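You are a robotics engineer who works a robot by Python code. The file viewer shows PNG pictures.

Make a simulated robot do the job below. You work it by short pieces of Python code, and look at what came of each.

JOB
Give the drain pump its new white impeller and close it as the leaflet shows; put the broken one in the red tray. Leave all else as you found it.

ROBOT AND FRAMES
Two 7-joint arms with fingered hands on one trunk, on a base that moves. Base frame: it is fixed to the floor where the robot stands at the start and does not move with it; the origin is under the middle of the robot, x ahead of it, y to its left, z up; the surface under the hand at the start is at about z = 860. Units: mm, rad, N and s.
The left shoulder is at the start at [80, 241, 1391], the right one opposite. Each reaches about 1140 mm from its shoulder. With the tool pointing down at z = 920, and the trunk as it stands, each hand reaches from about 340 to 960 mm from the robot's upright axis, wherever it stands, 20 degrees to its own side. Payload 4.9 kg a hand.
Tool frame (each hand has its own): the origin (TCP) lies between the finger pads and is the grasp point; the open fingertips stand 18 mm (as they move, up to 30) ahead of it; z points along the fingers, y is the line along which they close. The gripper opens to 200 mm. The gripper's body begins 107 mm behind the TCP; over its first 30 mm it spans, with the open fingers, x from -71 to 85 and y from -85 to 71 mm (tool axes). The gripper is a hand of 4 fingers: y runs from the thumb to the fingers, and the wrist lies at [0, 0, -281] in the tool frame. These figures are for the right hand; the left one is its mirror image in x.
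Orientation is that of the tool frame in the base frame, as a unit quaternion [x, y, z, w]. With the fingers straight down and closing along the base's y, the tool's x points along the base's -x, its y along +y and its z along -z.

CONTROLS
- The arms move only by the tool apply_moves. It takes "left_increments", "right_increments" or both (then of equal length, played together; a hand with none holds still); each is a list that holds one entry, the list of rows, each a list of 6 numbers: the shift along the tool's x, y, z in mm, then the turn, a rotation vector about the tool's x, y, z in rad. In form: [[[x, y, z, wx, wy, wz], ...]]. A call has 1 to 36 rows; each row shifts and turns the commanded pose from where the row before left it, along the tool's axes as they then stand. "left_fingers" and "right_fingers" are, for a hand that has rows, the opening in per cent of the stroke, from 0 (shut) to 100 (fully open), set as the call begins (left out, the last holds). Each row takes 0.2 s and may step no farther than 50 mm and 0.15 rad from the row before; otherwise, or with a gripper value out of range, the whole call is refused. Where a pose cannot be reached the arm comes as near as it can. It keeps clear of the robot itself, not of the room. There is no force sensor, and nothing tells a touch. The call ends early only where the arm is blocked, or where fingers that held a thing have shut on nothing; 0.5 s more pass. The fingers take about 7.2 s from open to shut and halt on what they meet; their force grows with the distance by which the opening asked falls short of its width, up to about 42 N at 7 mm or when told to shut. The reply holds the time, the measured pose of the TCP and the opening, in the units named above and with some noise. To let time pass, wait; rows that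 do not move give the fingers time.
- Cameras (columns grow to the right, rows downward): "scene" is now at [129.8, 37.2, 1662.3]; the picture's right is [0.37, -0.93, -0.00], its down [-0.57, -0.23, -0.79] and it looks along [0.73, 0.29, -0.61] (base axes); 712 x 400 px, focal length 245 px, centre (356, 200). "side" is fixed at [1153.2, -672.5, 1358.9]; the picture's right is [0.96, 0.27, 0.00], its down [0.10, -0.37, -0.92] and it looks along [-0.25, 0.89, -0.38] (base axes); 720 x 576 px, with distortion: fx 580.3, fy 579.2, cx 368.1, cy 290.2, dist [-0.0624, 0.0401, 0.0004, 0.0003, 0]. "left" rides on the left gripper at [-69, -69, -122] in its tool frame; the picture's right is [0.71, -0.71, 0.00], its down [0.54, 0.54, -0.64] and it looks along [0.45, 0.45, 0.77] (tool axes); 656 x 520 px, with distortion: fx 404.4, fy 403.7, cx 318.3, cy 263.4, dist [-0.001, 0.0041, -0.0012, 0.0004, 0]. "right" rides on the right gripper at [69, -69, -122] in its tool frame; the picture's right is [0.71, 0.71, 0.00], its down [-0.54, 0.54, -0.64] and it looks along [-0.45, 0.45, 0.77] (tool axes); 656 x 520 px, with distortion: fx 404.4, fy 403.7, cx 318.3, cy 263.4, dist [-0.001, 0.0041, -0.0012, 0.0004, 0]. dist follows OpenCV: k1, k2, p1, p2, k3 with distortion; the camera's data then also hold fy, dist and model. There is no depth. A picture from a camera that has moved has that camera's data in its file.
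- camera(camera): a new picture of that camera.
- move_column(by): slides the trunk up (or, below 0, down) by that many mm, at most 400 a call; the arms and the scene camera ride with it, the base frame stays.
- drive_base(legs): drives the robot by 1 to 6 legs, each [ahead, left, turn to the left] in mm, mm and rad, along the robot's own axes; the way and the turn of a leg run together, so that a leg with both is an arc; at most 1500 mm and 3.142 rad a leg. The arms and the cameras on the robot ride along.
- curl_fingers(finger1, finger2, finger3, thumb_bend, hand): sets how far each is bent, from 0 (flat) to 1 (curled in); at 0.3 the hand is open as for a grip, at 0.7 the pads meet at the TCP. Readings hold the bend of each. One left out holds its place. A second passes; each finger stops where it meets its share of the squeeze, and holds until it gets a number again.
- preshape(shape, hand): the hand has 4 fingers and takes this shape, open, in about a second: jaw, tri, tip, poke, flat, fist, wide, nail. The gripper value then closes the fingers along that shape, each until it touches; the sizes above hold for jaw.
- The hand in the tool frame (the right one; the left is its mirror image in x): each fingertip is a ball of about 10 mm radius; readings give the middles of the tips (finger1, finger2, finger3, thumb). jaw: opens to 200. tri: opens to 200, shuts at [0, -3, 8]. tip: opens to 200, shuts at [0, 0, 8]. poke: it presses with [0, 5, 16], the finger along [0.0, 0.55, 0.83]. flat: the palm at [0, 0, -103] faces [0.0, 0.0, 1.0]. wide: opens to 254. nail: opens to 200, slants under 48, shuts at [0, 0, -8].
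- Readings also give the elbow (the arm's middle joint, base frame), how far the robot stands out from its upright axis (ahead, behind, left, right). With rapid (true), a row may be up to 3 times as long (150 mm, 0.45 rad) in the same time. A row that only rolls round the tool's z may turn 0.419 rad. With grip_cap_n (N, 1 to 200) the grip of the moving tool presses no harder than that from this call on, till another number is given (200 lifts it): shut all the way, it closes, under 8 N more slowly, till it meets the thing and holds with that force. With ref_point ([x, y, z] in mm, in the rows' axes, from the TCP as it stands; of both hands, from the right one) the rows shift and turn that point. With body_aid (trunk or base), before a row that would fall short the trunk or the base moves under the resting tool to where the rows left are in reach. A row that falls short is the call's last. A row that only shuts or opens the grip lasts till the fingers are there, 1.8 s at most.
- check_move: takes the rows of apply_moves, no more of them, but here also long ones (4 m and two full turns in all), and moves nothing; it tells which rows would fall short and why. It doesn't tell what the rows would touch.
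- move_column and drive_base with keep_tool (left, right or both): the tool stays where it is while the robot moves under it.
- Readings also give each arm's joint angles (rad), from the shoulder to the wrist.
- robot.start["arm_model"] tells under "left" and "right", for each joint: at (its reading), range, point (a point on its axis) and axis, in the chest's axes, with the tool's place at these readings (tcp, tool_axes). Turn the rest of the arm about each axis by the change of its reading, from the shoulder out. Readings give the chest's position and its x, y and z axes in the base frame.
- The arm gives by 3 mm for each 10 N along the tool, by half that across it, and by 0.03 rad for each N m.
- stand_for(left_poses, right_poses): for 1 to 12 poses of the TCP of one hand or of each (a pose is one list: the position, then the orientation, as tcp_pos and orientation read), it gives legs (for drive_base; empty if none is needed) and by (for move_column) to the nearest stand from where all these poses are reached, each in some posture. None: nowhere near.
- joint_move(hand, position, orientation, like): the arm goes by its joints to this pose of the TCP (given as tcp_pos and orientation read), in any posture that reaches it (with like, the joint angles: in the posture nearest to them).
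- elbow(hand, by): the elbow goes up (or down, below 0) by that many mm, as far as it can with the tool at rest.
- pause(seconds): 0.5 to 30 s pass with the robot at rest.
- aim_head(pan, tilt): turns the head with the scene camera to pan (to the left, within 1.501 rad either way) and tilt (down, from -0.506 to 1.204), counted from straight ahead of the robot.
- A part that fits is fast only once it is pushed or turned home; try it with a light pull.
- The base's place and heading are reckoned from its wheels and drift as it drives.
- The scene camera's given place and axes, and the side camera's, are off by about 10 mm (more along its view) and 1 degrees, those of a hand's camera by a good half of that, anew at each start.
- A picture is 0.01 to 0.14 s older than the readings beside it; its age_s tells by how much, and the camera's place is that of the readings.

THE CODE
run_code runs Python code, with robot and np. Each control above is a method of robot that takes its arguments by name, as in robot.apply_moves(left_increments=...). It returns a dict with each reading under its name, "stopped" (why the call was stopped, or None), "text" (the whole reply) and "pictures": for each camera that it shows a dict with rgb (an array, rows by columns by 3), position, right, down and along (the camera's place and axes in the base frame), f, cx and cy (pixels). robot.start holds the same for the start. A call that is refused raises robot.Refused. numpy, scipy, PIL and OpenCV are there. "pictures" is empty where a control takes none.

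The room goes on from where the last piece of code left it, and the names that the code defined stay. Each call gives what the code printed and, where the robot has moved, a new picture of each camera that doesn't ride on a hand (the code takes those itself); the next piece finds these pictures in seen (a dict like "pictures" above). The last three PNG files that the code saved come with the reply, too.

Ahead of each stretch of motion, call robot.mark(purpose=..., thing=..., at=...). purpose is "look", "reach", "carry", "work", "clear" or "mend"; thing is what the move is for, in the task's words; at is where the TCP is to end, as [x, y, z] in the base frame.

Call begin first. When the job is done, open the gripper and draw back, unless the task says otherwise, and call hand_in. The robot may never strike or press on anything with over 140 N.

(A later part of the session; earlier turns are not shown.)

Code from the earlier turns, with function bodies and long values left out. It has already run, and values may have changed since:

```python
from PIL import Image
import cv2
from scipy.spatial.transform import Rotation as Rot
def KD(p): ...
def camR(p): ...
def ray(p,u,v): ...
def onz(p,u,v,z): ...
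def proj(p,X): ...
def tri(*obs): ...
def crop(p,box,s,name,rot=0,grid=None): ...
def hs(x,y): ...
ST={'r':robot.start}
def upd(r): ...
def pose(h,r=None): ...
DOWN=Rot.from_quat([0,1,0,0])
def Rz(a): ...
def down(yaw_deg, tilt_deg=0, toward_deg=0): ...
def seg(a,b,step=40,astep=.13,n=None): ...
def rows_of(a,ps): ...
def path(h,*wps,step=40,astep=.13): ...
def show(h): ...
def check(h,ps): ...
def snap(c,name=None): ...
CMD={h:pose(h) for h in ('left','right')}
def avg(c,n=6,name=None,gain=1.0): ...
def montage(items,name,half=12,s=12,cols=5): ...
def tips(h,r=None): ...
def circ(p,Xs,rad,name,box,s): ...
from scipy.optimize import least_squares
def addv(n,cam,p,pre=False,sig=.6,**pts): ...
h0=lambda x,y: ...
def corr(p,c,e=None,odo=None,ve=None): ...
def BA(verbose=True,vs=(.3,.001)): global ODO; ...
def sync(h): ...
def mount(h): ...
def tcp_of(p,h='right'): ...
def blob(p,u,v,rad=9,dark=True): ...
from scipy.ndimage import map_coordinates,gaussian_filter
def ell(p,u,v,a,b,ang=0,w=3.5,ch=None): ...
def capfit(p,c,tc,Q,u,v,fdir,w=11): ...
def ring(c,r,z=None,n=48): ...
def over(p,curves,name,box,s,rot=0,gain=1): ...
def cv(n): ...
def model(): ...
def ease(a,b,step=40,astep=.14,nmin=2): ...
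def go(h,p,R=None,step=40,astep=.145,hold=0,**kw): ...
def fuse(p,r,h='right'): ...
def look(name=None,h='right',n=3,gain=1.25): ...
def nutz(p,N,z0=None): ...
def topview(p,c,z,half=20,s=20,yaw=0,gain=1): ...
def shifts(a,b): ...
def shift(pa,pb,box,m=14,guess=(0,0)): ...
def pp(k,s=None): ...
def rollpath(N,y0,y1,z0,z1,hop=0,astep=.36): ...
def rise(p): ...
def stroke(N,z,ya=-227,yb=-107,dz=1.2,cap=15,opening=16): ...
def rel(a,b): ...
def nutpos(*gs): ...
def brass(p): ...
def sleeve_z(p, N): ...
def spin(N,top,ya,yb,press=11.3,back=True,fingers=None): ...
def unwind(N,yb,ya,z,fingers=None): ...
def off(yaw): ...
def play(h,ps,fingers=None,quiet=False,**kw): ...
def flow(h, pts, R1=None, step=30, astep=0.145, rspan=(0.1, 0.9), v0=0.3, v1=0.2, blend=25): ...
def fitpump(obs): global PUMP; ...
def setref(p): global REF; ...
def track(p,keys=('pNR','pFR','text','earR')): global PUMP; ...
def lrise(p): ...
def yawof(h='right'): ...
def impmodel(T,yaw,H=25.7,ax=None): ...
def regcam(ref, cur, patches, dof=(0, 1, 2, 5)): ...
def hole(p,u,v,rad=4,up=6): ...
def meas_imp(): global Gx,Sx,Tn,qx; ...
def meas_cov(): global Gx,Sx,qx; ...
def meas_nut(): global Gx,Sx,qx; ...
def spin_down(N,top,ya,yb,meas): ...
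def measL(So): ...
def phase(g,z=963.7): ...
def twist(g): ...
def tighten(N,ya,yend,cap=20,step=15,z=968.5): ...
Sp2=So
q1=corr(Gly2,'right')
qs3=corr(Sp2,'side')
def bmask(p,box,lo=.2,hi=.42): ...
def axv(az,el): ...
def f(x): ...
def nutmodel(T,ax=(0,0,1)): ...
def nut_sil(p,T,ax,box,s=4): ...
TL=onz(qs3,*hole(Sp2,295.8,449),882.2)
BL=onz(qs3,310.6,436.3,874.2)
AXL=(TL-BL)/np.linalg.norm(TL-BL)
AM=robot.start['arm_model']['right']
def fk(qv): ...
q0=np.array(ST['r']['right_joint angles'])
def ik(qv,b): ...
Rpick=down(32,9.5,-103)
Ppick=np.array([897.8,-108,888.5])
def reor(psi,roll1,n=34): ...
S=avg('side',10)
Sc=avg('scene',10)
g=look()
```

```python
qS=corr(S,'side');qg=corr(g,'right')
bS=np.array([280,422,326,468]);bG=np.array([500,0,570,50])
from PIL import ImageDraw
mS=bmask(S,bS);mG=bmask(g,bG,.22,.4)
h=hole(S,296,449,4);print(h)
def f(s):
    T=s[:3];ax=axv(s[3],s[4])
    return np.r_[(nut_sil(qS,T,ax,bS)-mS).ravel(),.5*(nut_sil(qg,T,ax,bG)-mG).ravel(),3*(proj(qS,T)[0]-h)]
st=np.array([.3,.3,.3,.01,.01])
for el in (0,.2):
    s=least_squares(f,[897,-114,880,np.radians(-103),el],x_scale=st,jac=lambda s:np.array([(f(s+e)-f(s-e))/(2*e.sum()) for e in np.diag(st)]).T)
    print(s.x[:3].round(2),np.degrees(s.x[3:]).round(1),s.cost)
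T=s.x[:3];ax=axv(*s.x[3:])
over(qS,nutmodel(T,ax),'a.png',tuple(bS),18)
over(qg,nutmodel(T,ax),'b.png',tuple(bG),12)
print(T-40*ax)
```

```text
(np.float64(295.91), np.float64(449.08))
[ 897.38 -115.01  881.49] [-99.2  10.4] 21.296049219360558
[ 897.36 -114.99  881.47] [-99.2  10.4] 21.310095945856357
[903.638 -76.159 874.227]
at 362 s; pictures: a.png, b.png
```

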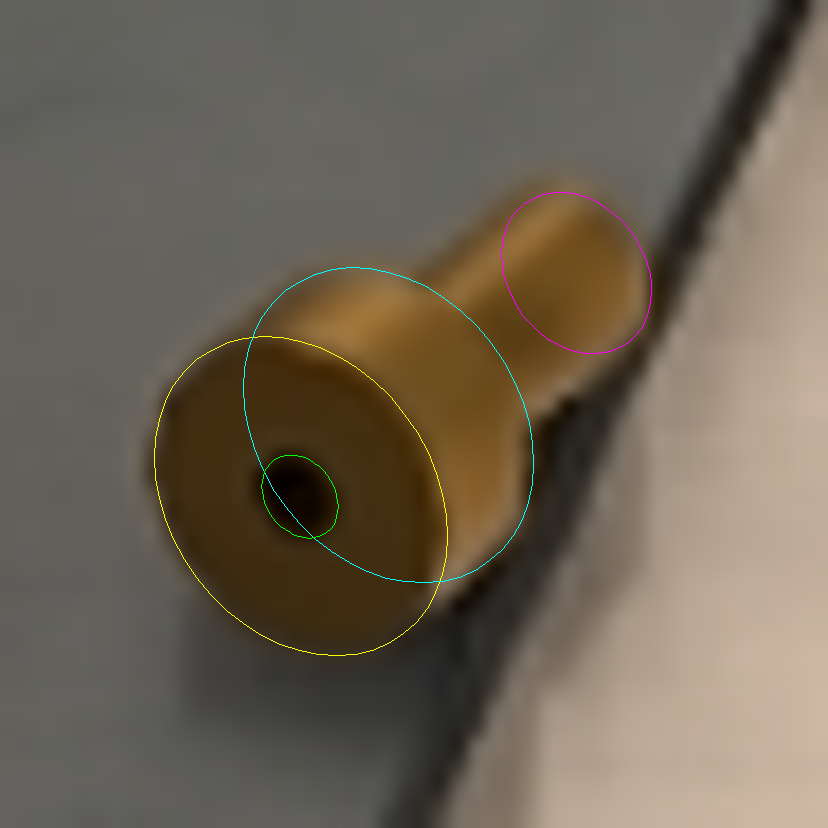

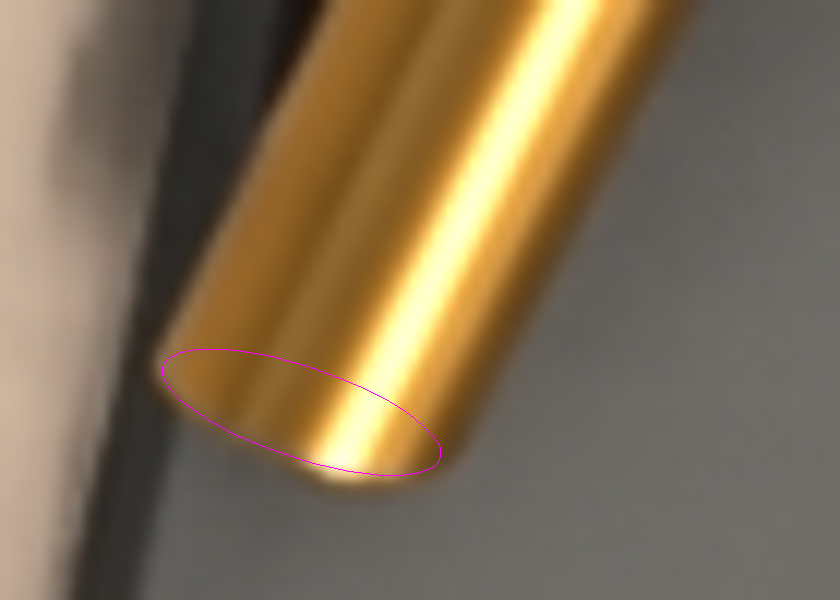

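```python
TN=T.copy();AXN=ax.copy()
im=Image.fromarray(topview(qS,(830,-150),897,110,4));d=ImageDraw.Draw(im)
for x in range(730,940,20):
    for y in range(-250,-40,20):
        u,v=(-(y+150)+110)*4,(-(x-830)+110)*4;d.ellipse([u-1,v-1,u+1,v+1],fill='cyan')
        if y==-50:d.text((u,v),str(x),fill='yellow')
        if x==730:d.text((u,v+10),str(y),fill='yellow')
im.save('a.png')
print(AM['range'])
cN=TN-6.1*AXN;Rg=down(35.8,10.4,-99.2);pg=cN-Rg.apply([0,0,8]);print(pg)
def reor2(psi,roll1,n=30,y0=35.8,end=(1020,-160,1010)):
    out=[];a=pg+[0,0,60]
    for s in np.linspace(0,1,n+1)[1:]:
        y=y0+(roll1-y0)*s;t=np.clip((s-.15)/.85,0,1)
        p=a+(np.array(end)-a)*[t,t,min(1,s*1.5)]
        out.append((p,Rot.from_rotvec((down(0,90*t,psi)*DOWN.inv()).as_rotvec()+(down(0,10.4*max(0,1-s*4),-99.2)*DOWN.inv()).as_rotvec())*down(y)))
    return out
for psi in (45,60):
  for r1 in (psi-225,psi+135):
    ps=[(pg+[0,0,40],Rg),(pg,Rg),(pg+[0,0,60],Rg)]+reor2(psi,r1)
    Rf=ps[-1][1];ps+=[(np.array([1046,-125,z])-Rf.apply([0,0,8]),Rf) for z in (985,962)]
    print(psi,r1,(Rf*Rg.inv()).apply(AXN).round(3));check('right',ps)
```

```text
[[-1.8675, 1.8675], [-1.15192, 2.16421], [-2.56563, 2.56563], [0.03491, 2.56563], [-2.86234, 2.86234], [-2.00713, 2.00713], [-3.00197, 3.00197]]
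[ 898.547 -107.645  888.237]
45 -180 [-0.001 -0.     1.   ]
every row is in reach
right fingertips at the last pose, as now bent (base frame): [[1061.0, -141.0, 982.0], [1062.0, -141.0, 940.0], [1032.0, -111.0, 940.0], [1032.0, -111.0, 982.0]]
45 180 [-0.001 -0.     1.   ]
every row is in reach
right fingertips at the last pose, as now bent (base frame): [[1061.0, -141.0, 982.0], [1061.0, -141.0, 940.0], [1031.0, -111.0, 940.0], [1031.0, -111.0, 983.0]]
60 -165 [-0.001 -0.     1.   ]
every row is in reach
right fingertips at the last pose, as now bent (base frame): [[1065.0, -136.0, 982.0], [1065.0, -137.0, 941.0], [1028.0, -115.0, 941.0], [1028.0, -115.0, 983.0]]
60 195 [-0.001 -0.     1.   ]
right hand would fall short: row 21, 22, 23, 24, 25, 26, 27, 28, 29, 30, 31, 32, 33, 34 (row 21: joint 7 at its end (1 is at the shoulder); short by 9.0 mm and 0.157 rad; another posture of the arm reaches the last pose; with body_aid the robot looks for a place from which the rows are in reach)
right fingertips at the last pose, as now bent (base frame): [[1065.0, -137.0, 982.0], [1065.0, -137.0, 940.0], [1029.0, -116.0, 940.0], [1029.0, -116.0, 983.0]]
at 362 s; pictures: scene, side, a.png
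```

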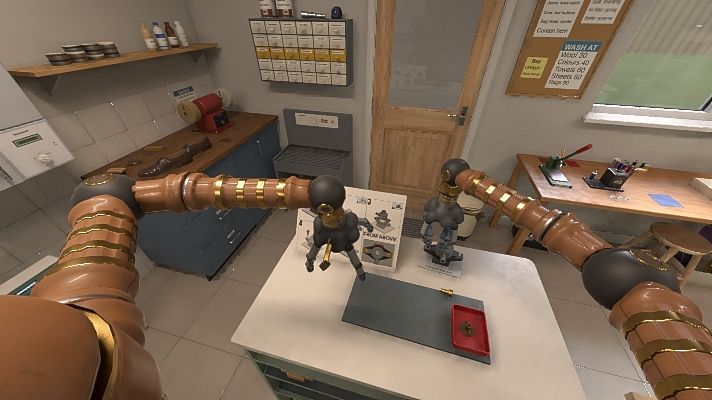

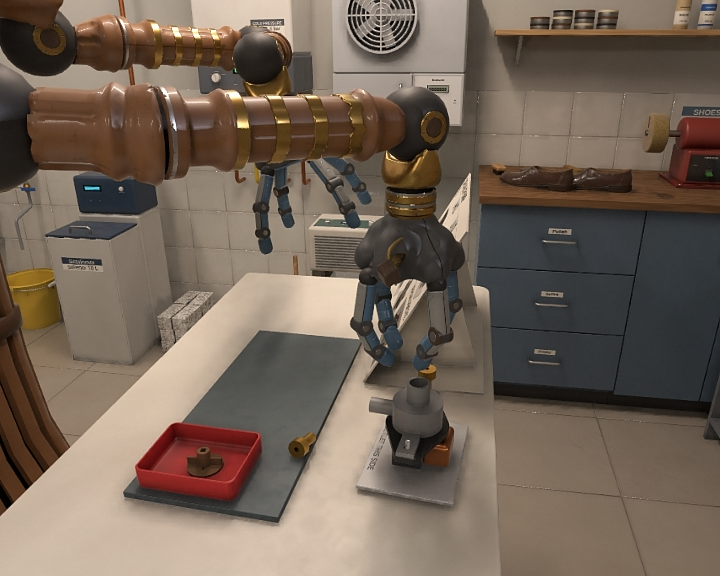

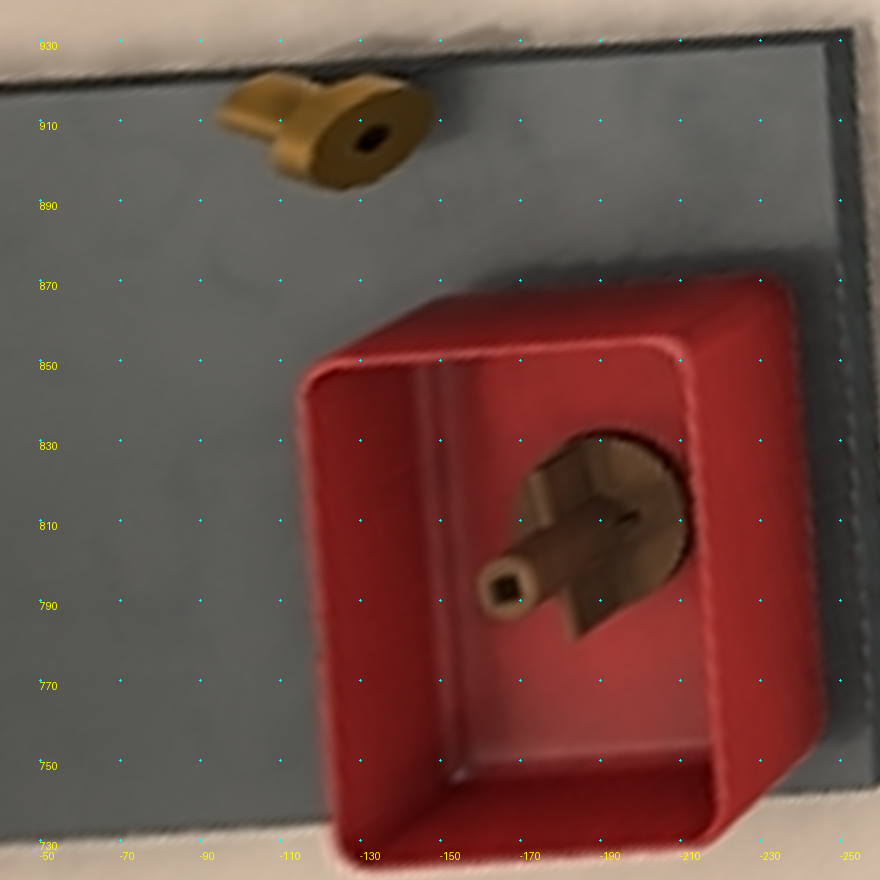

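```python
robot.mark(purpose='mend',thing='dropped thumb nut',at=[float(v) for v in pg.round()])
zt=Rg.apply([0,0,1])
ps=flow('right',[(935,-80,995),pg-zt*60,pg-zt*24],Rg,step=28,rspan=(.2,.85))
play('right',ps,fingers=16)
g1=look('a.png');S1=avg('side',8)
q1=corr(g1,'right')
over(q1,nutmodel(TN,AXN),'b.png',(240,130,400,290),6)
crop(S1,(220,340,380,500),6,'c.png')
```

```text
right t 364.4 pos [ 898.8 -102.5  911.2] err [-0.44   0.868 -0.643] rerr [ 0.004 -0.001 -0.   ] w 30.4 q [0.454, 1.292, -1.703, 1.494, 1.237, -1.587, -1.115]
tcp [ 899.05 -102.18  911.42] err [-0.19  1.19 -0.43] rerr [ 3.5 -1.1 -0.5]
at 364 s; pictures: scene, side, a.png, b.png, c.png
```

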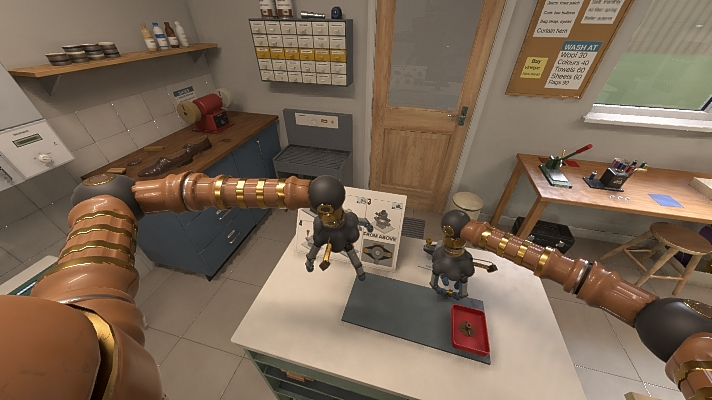

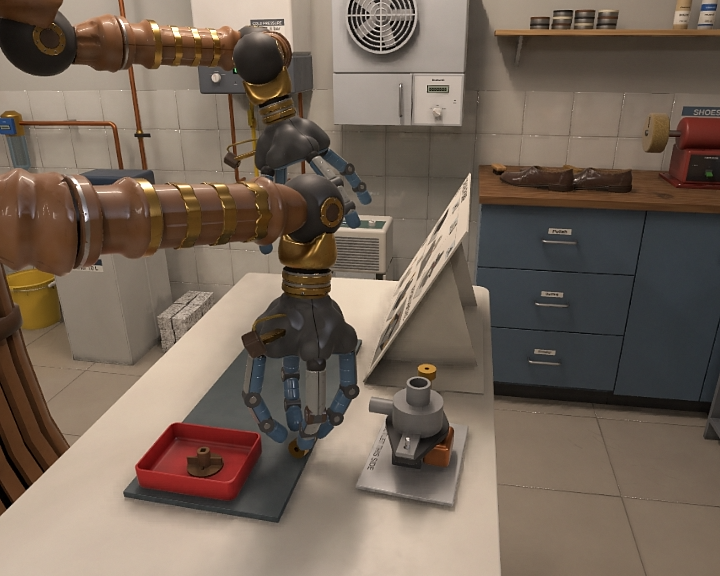

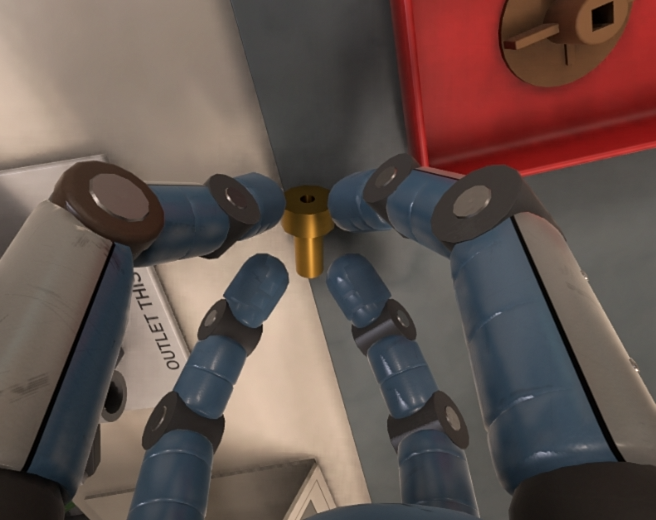

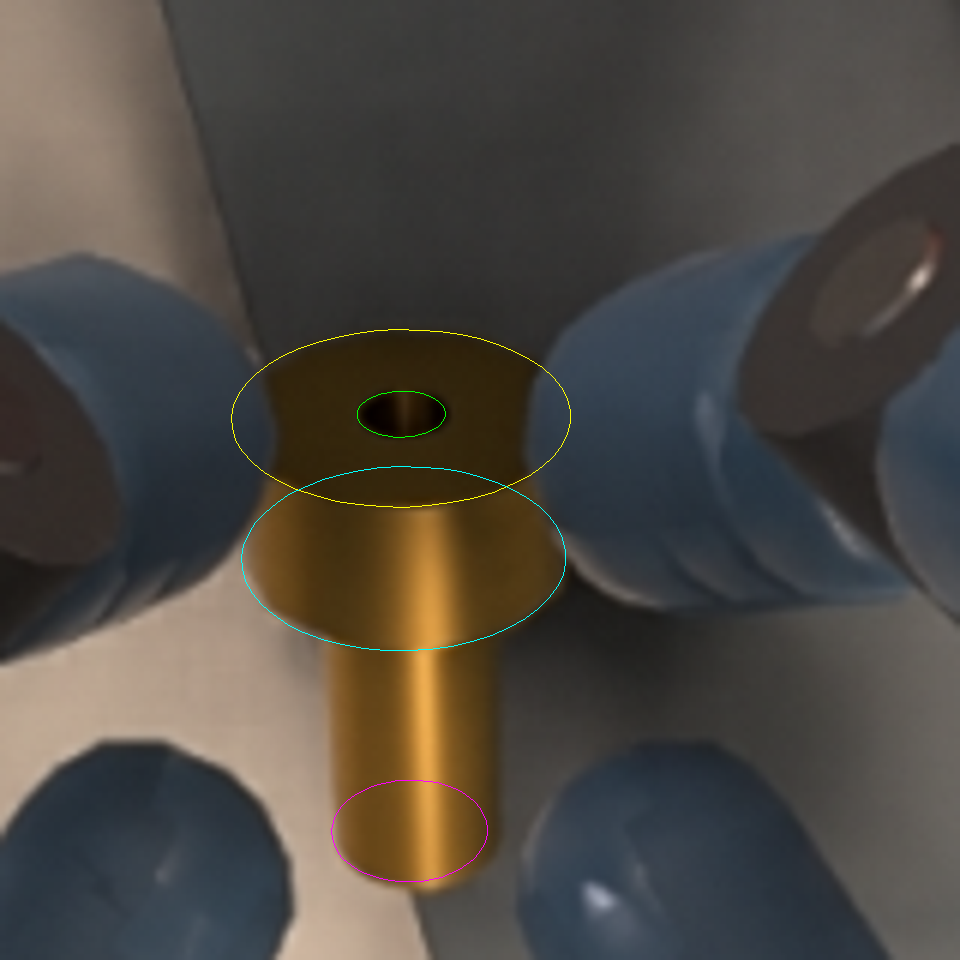

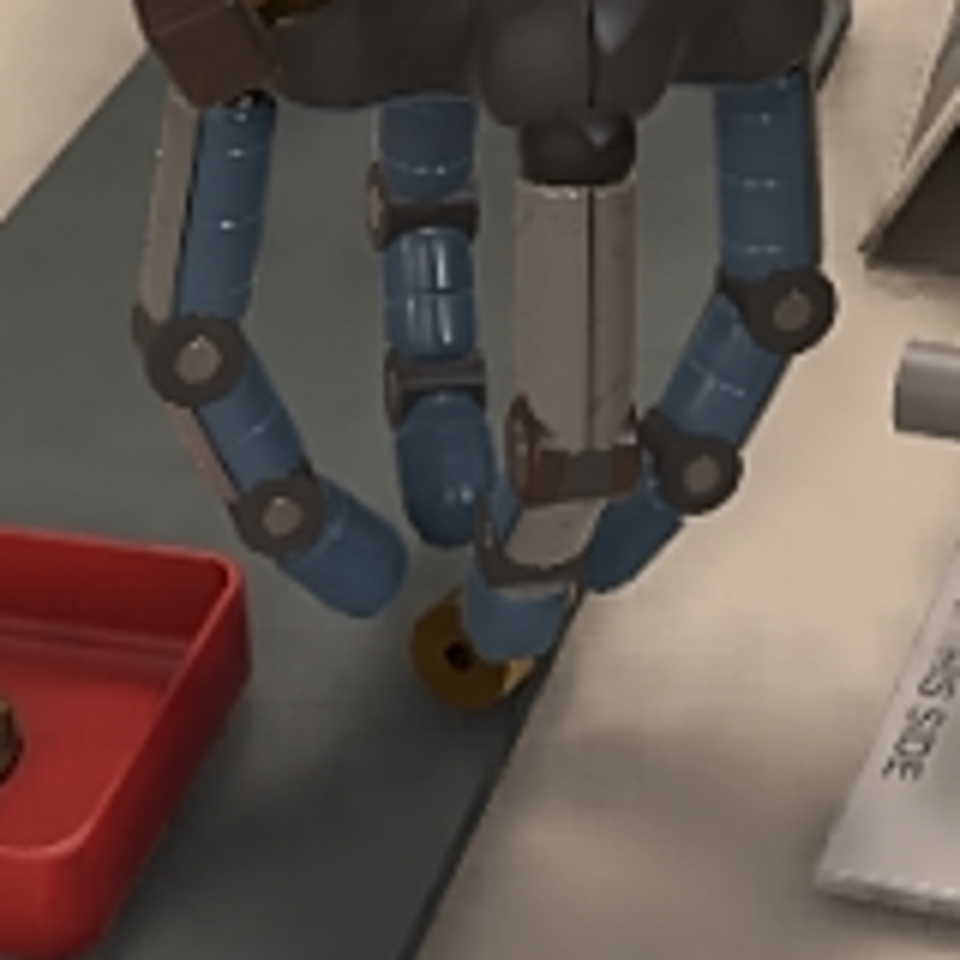

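```python
Rg=down(36.3,10.0,-98.7);zt=Rg.apply([0,0,1])
pg=TN-6.1*AXN-zt*9.3+[0,-.4,0]
go('right',pg,Rg,step=9,fingers=18)
g2=look('a.png');S2=avg('side',8);print(g2['tips'])
q2=corr(g2,'right')
over(q2,nutmodel(TN,AXN),'b.png',(230,160,390,320),6)
crop(S2,(220,340,380,500),6,'c.png')
a,Q=g2['tcp'];print(Q.inv().apply(TN-6.1*AXN-a))
```

```text
right t 365.8 pos [ 900.  -106.5  890.1] err [1.439 1.374 0.573] rerr [ 0.003  0.002 -0.005] w 35.4 q [0.459, 1.265, -1.716, 1.47, 1.216, -1.562, -1.136]
tcp [ 899.61 -106.28  890.33] err [1.05 1.59 0.8 ] rerr [ 2.5  1.8 -3.7]
[[ 26.3  -0.2   8.1]
 [  0.9  25.7   6.8]
 [-27.2   0.5   7.5]
 [ -0.7 -28.5   8.6]]
[ 1.432 -0.266 10.322]
at 366 s; pictures: scene, side, a.png, b.png, c.png
```

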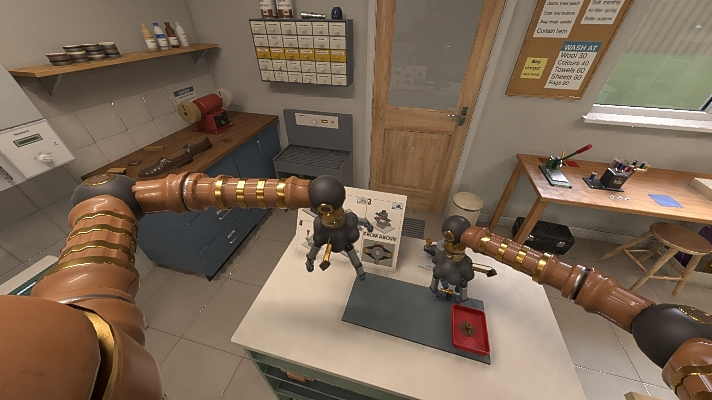

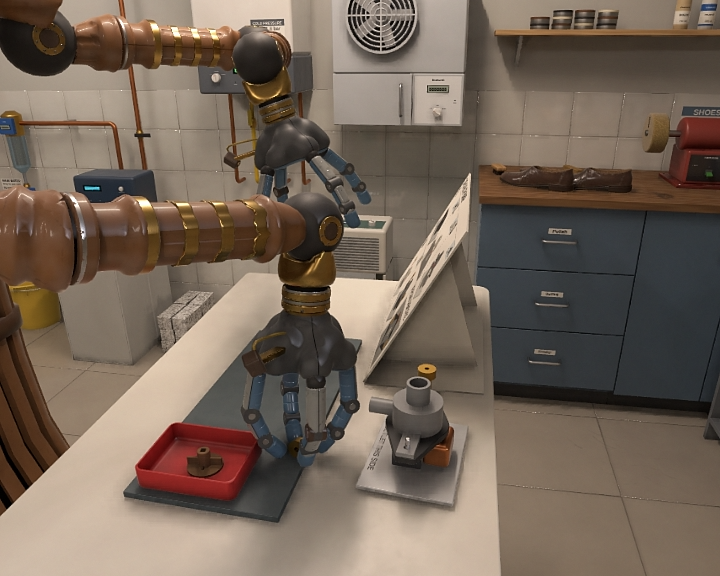

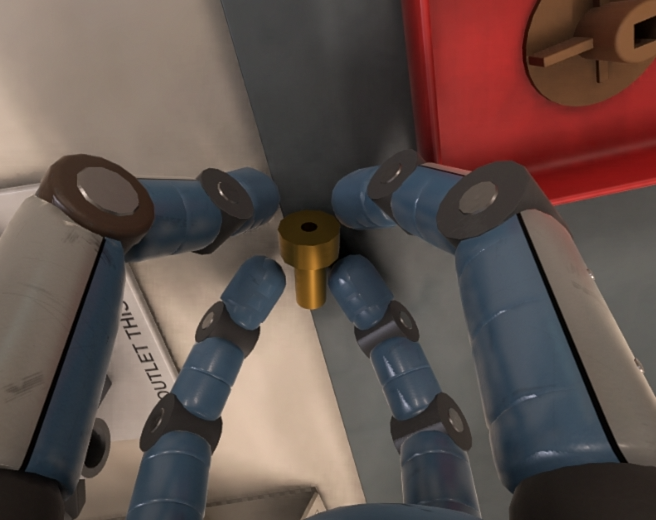

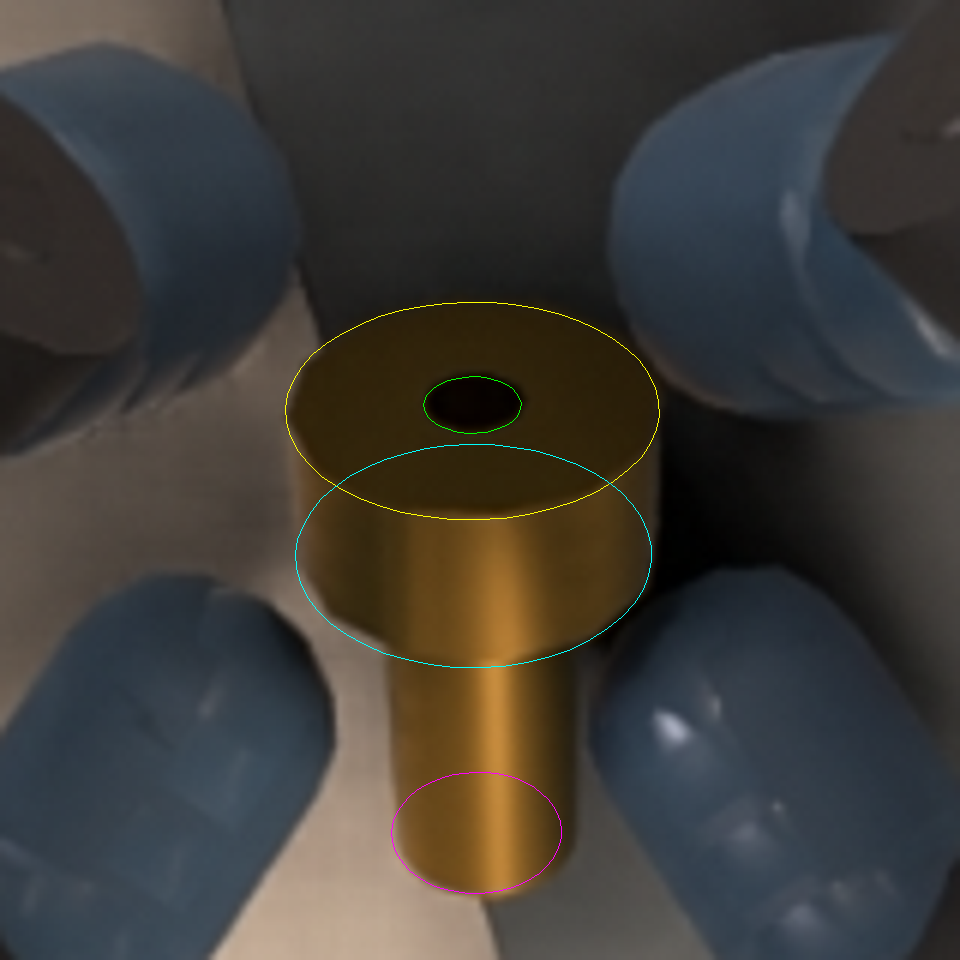

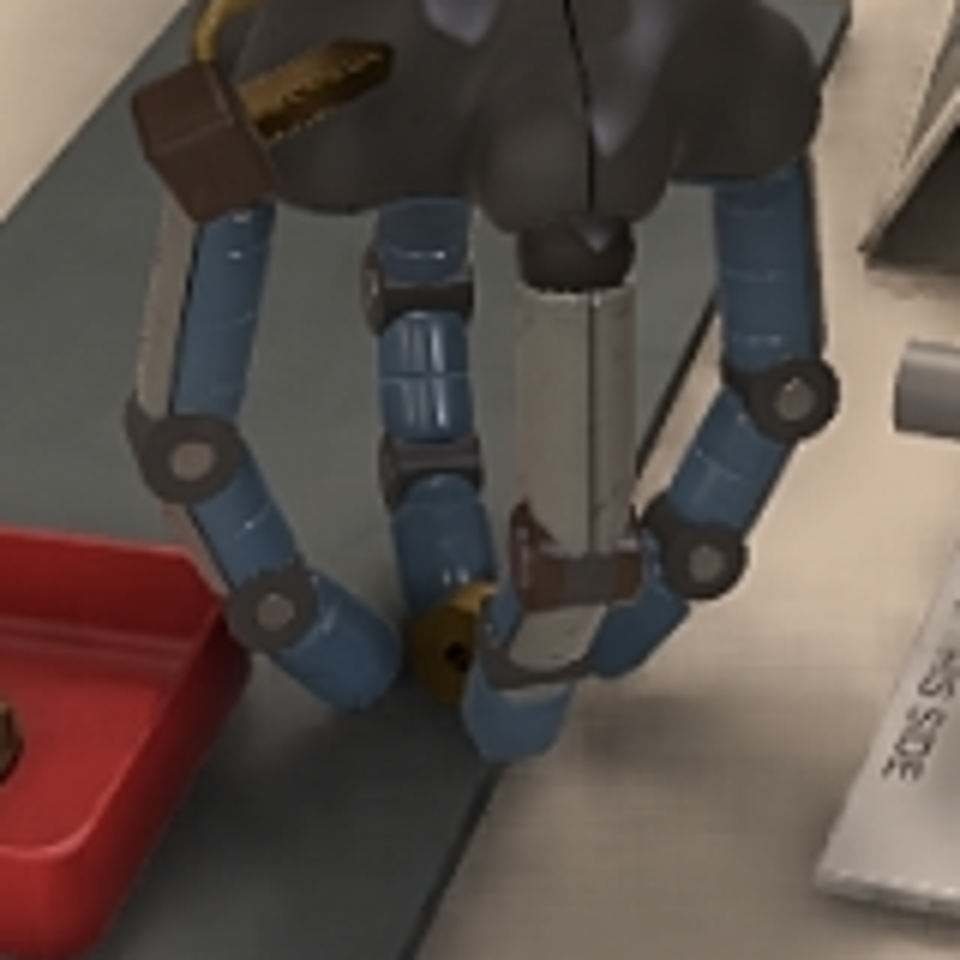

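```python
p1=CMD['right'][0]+[-1.0,-1.0,-1.3]
play('right',seg(CMD['right'],(p1,Rg),n=2)+[(p1,Rg)]*3,fingers=0,grip_cap_n=10)
g3=look('a.png');S3=avg('side',8);print(g3['tips'])
q3=corr(g3,'right')
over(q3,nutmodel(TN,AXN),'b.png',(230,160,390,320),6,gain=1.4)
crop(S3,(220,340,380,500),6,'c.png')
a,Q=g3['tcp'];print(Q.inv().apply(TN-6.1*AXN-a))
```

```text
right t 367.9 pos [ 898.8 -108.   888.9] err [1.239 0.874 0.673] rerr [ 0.005  0.    -0.007] w 19.5 q [0.464, 1.264, -1.717, 1.477, 1.213, -1.56, -1.131]
tcp [ 898.47 -107.88  888.93] err [0.91 1.   0.7 ] rerr [ 5.   0.6 -6.1]
[[ 16.1  -0.7   6.5]
 [ -0.2  21.    7. ]
 [-19.3  -0.2   7.8]
 [  0.6 -16.9   7.7]]
[-0.217  0.149  8.641]
at 368 s; pictures: scene, side, a.png, b.png, c.png
```

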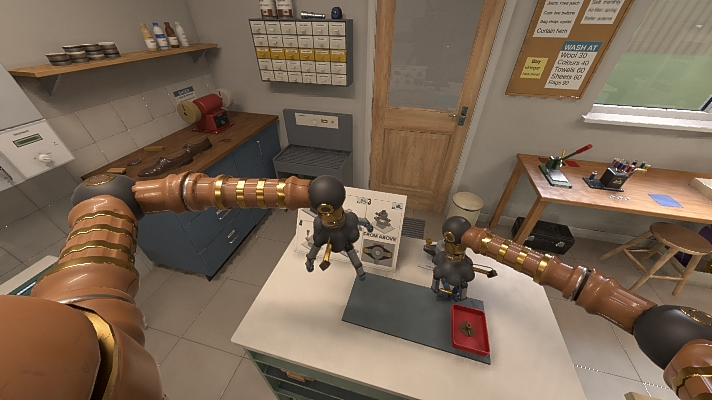

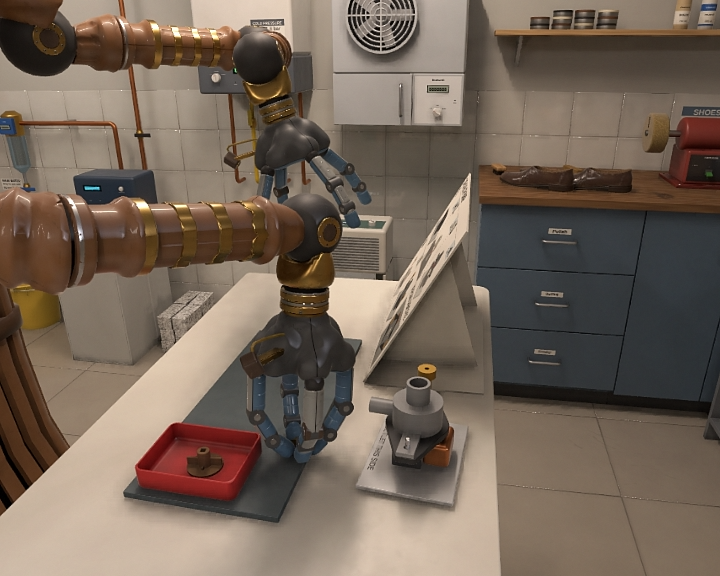

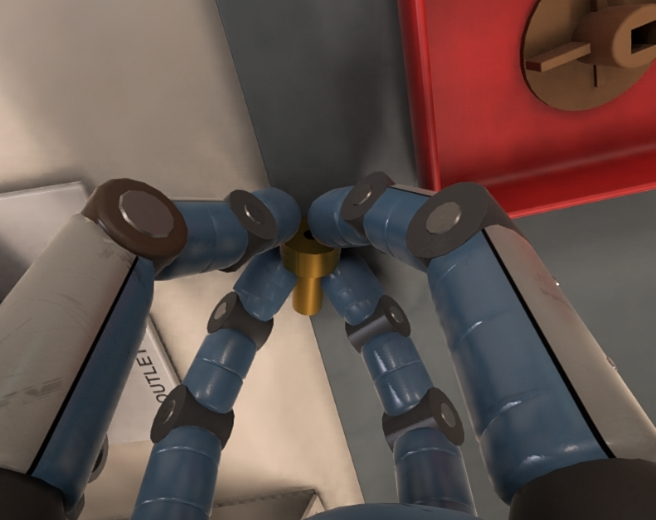

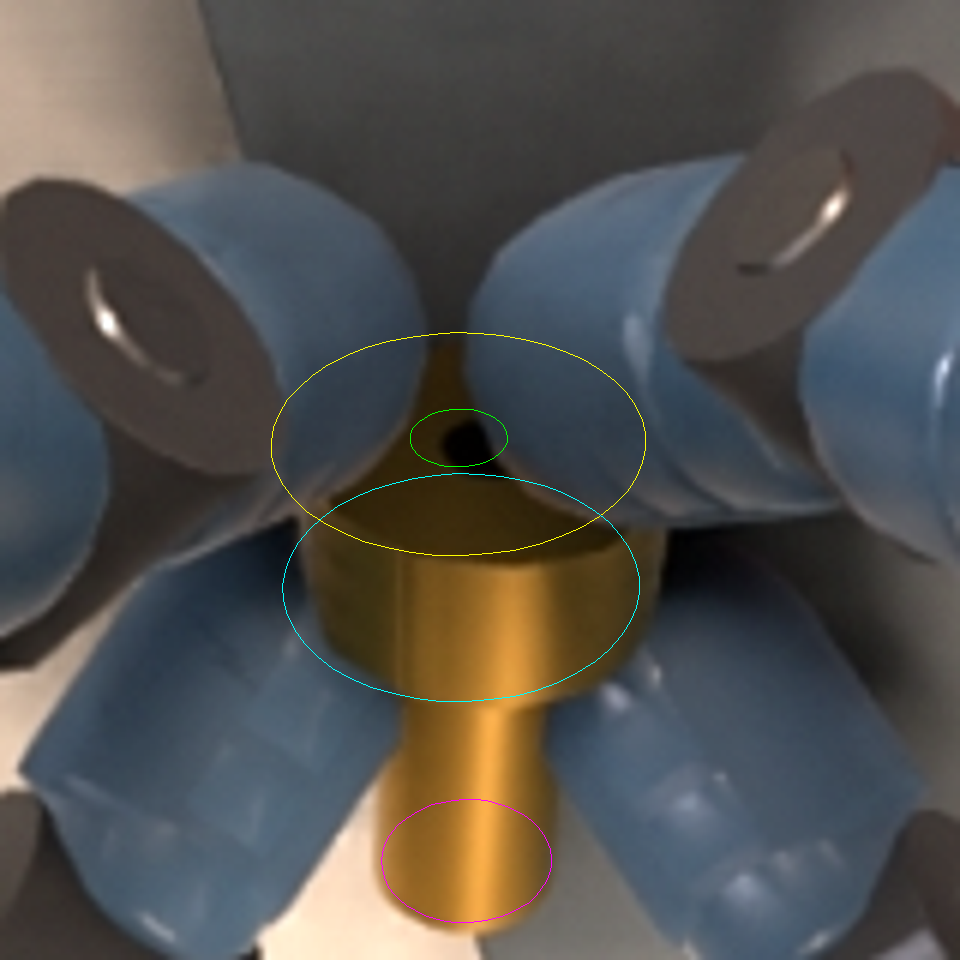

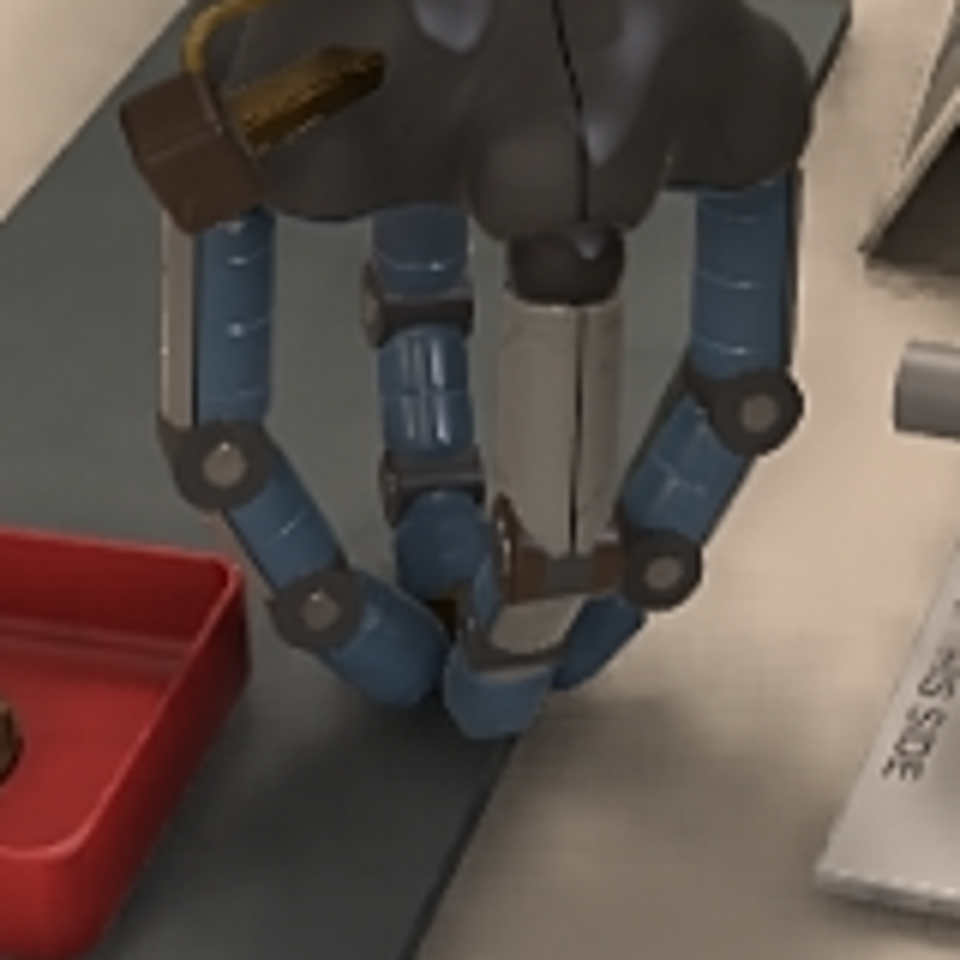

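```python
robot.mark(purpose='mend',thing='dropped thumb nut, up to its stud',at=[1042,-132,962])
p1=CMD['right'][0]+[0,0,45]
play('right',ease(CMD['right'],(p1,Rg),step=9))
g4=look('a.png',n=5);S4=avg('side',8);print(g4['tips'])
ims=[over(corr(x,'right'),[],None,(260,200,360,330),6,gain=1.4) for x in (g3,g4)]
Image.fromarray(np.hstack([np.array(i) for i in ims])).save('b.png')
crop(S4,(240,360,360,480),8,'c.png')
```

```text
right t 369.6 pos [ 896.7 -109.2  933.8] err [-0.861 -0.326  0.573] rerr [-0.001  0.    -0.007] w 19.9 q [0.475, 1.314, -1.684, 1.531, 1.257, -1.614, -1.112]
tcp [ 896.99 -108.41  933.69] err [-0.57  0.46  0.46] rerr [ 0.1 -0.5 -6.9]
[[ 17.2   1.2   7.1]
 [  0.4  22.    6.4]
 [-18.   -0.2   7.6]
 [  0.6 -17.3   7.1]]
at 370 s; pictures: scene, side, a.png, b.png, c.png
```

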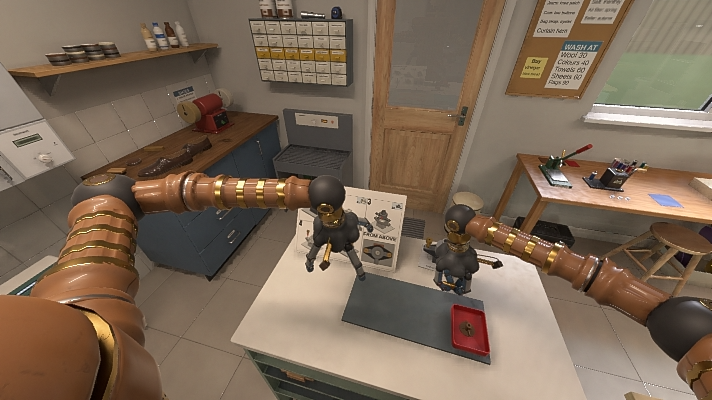

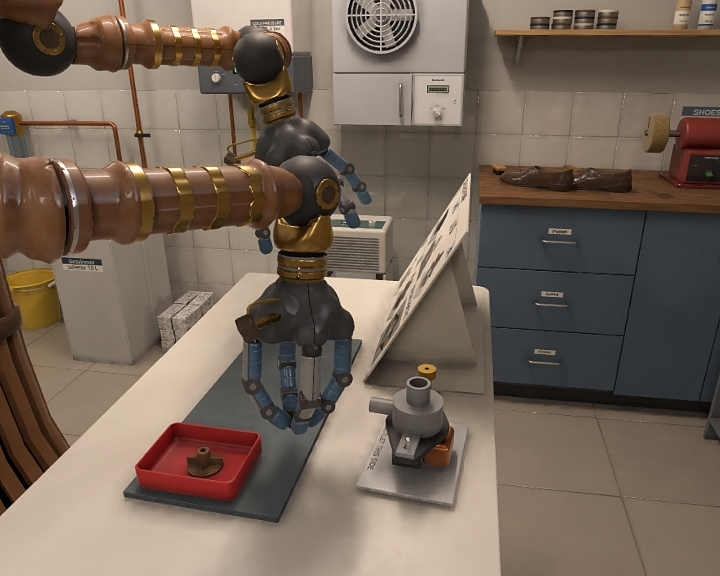

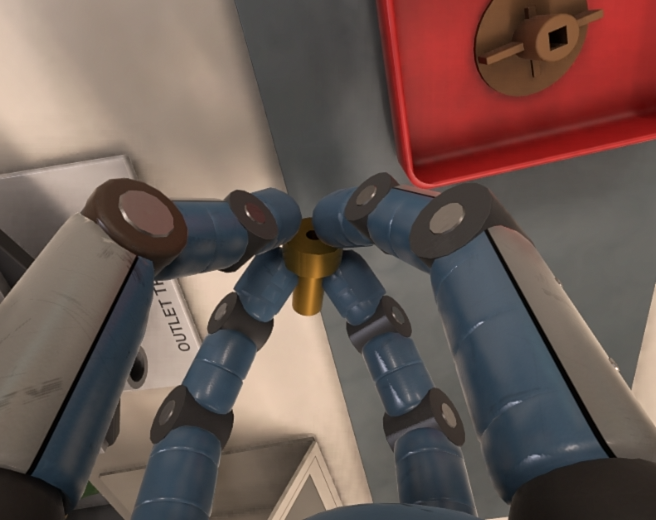

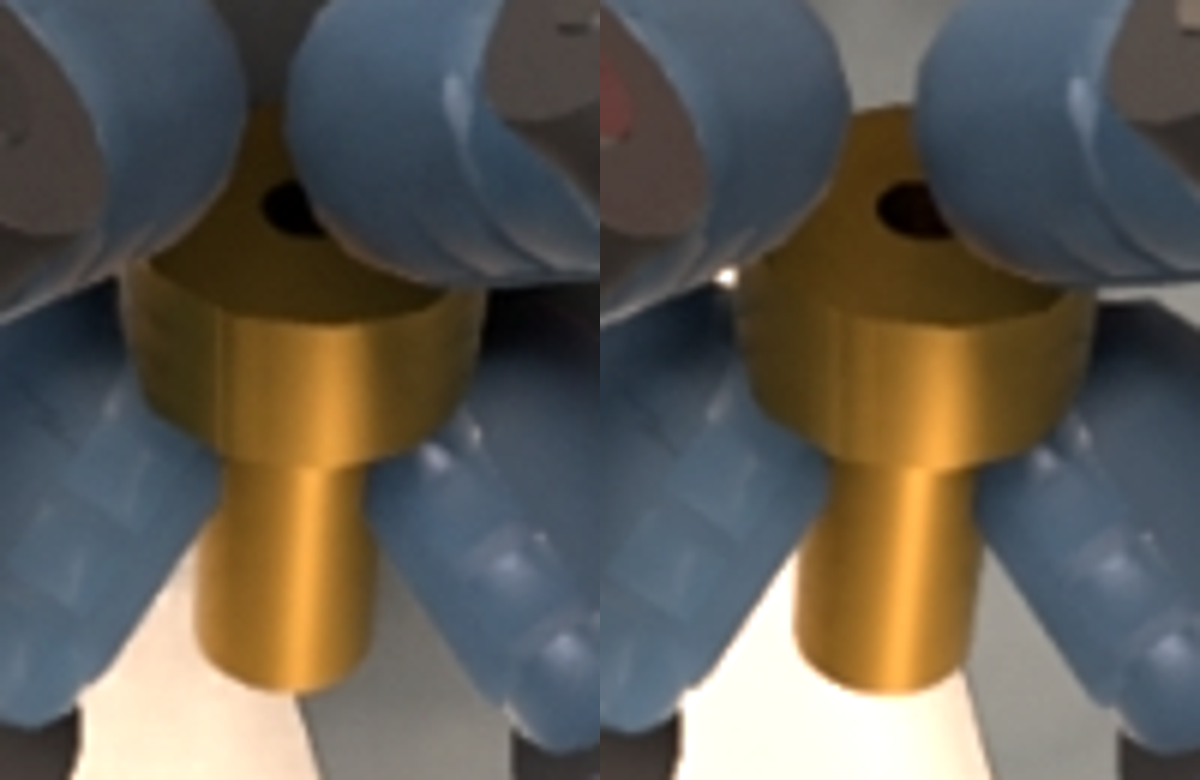

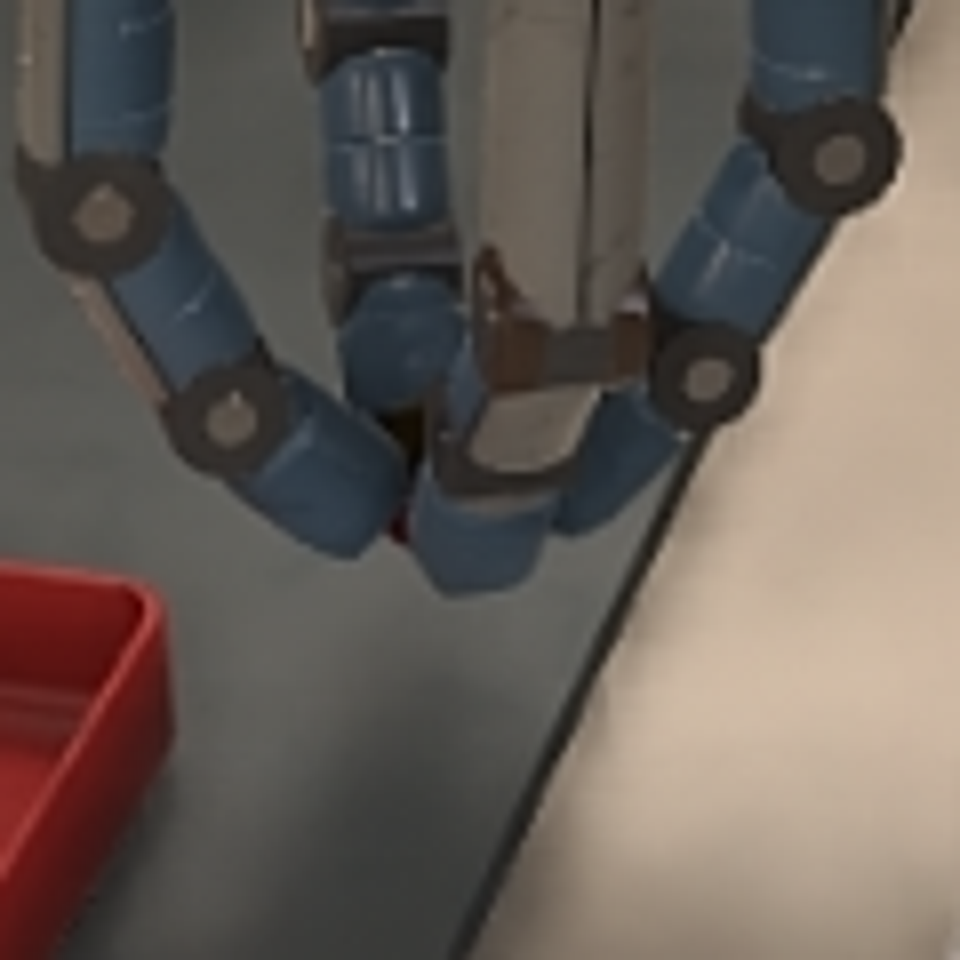

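```python
def toolcam(g):
    q=corr(g,'right');a,Q=g['tcp'];t=dict(q);t['position']=Q.inv().apply(q['position']-a)
    for k in('right','down','along'):t[k]=Q.inv().apply(q[k])
    return t
UPT=np.array([1,-1,0])/2**.5;LAT=np.array([1,1,0])/2**.5;FW=np.array([0,0,1.])
def npose(s):
    ax=UPT+s[3]*LAT+s[4]*FW;ax/=np.linalg.norm(ax);return s[0]*LAT+s[1]*UPT+s[2]*FW,ax   # head centre, axis
def nedges(s,cam,dims=(12.3,12.,7.,40.,3.3)):
    c,ax=npose(s);Rh,Lh,Rs,L,rb=dims;T=c+6*ax;v=cam['position']-T;e1=v-ax*(v@ax);e1/=np.linalg.norm(e1);e2=np.cross(ax,e1)
    def arc(d,r,a0,a1,n): t=np.radians(np.linspace(a0,a1,n))[:,None];return T-d*ax+r*(e1*np.cos(t)+e2*np.sin(t))
    def ln(d0,d1,r,sg,n): return np.array([T-d*ax+r*(sg*e2*.998+e1*.055) for d in np.linspace(d0,d1,n)])
    return [arc(0,Rh,-25,25,9),arc(L,Rs,-80,80,17),ln(31,39,Rs,1,6),ln(31,39,Rs,-1,6),arc(0,rb,-175,-10,10),ln(4,10,Rh,1,4),ln(4,10,Rh,-1,4),arc(0,Rh,185,200,3)]
def nfit(g,s0,name='a.png',z0=8.7,sz=.5,use=range(8),w0=2.5):
    cam=toolcam(g);im=gaussian_filter(np.sqrt(g['rgb'].astype(float)),(.5,.5,0));s=np.array(s0,float)
    for w in (w0,1.5,1.2):
        ob=[]
        for i,C in enumerate(nedges(s,cam)):
            uv=proj(cam,C);t=np.gradient(uv,axis=0);n=t[:,::-1]*[1,-1];n/=np.linalg.norm(n,axis=1)[:,None];k=np.arange(-w,w,.05);P=[]
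            for u,nn in zip(uv,n):
                q=u+k[:,None]*nn;val=np.array([map_coordinates(im[...,c],[q[:,1],q[:,0]],order=3,prefilter=False) for c in range(3)]);P.append(q[np.argmax(np.linalg.norm(np.gradient(val,axis=1),axis=0))])
            ob.append((np.array(P),n))
        f=lambda s:np.r_[np.concatenate([((proj(cam,C)-P)*n).sum(1) for i,(C,(P,n)) in enumerate(zip(nedges(s,cam),ob)) if i in use]),(s[2]-z0)/sz]
        r=least_squares(f,s,loss='soft_l1',f_scale=.3,x_scale=[1,1,1,.03,.03]);s=r.x
    bx=(265,205,355,335);I=over(cam,nedges(s,cam),None,bx,8,gain=1.3);d=ImageDraw.Draw(I)
    for P,n in ob:
        for u,v in P:x,y=(u+.5-bx[0])*8,(v+.5-bx[1])*8;d.ellipse([x-1,y-1,x+1,y+1],fill='red')
    if name:I.save(name)
    print('nut lat,up,fw',s[:3].round(2),'skew,pitch',np.degrees(s[3:]).round(1),'med',np.median(np.abs(r.fun)).round(2));return s
s2=nfit(g2,[.9,1.2,10.3,0,0],'a.png',z0=10.3)
s4=nfit(g4,[1.8,-.7,8.7,.06,0],'b.png')
def uprightR(s,psi=60):
    R0=down(psi-225,90,psi);v=R0.apply(npose(s)[1]);w=np.cross(v,[0,0,1]);return Rot.from_rotvec(w/np.linalg.norm(w)*np.arcsin(np.linalg.norm(w)))*R0
print(uprightR(s4).apply([0,0,1]),pp('studR'))
```

```text
nut lat,up,fw [ 1.23  0.8  11.34] skew,pitch [-0.3 -0. ] med 0.2
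nut lat,up,fw [ 2.59 -1.6   9.23] skew,pitch [ 5.1 -0.5] med 0.2
[ 0.5    0.866 -0.009] [1045.872 -125.023  935.7  ]
at 370 s; pictures: a.png, b.png
```

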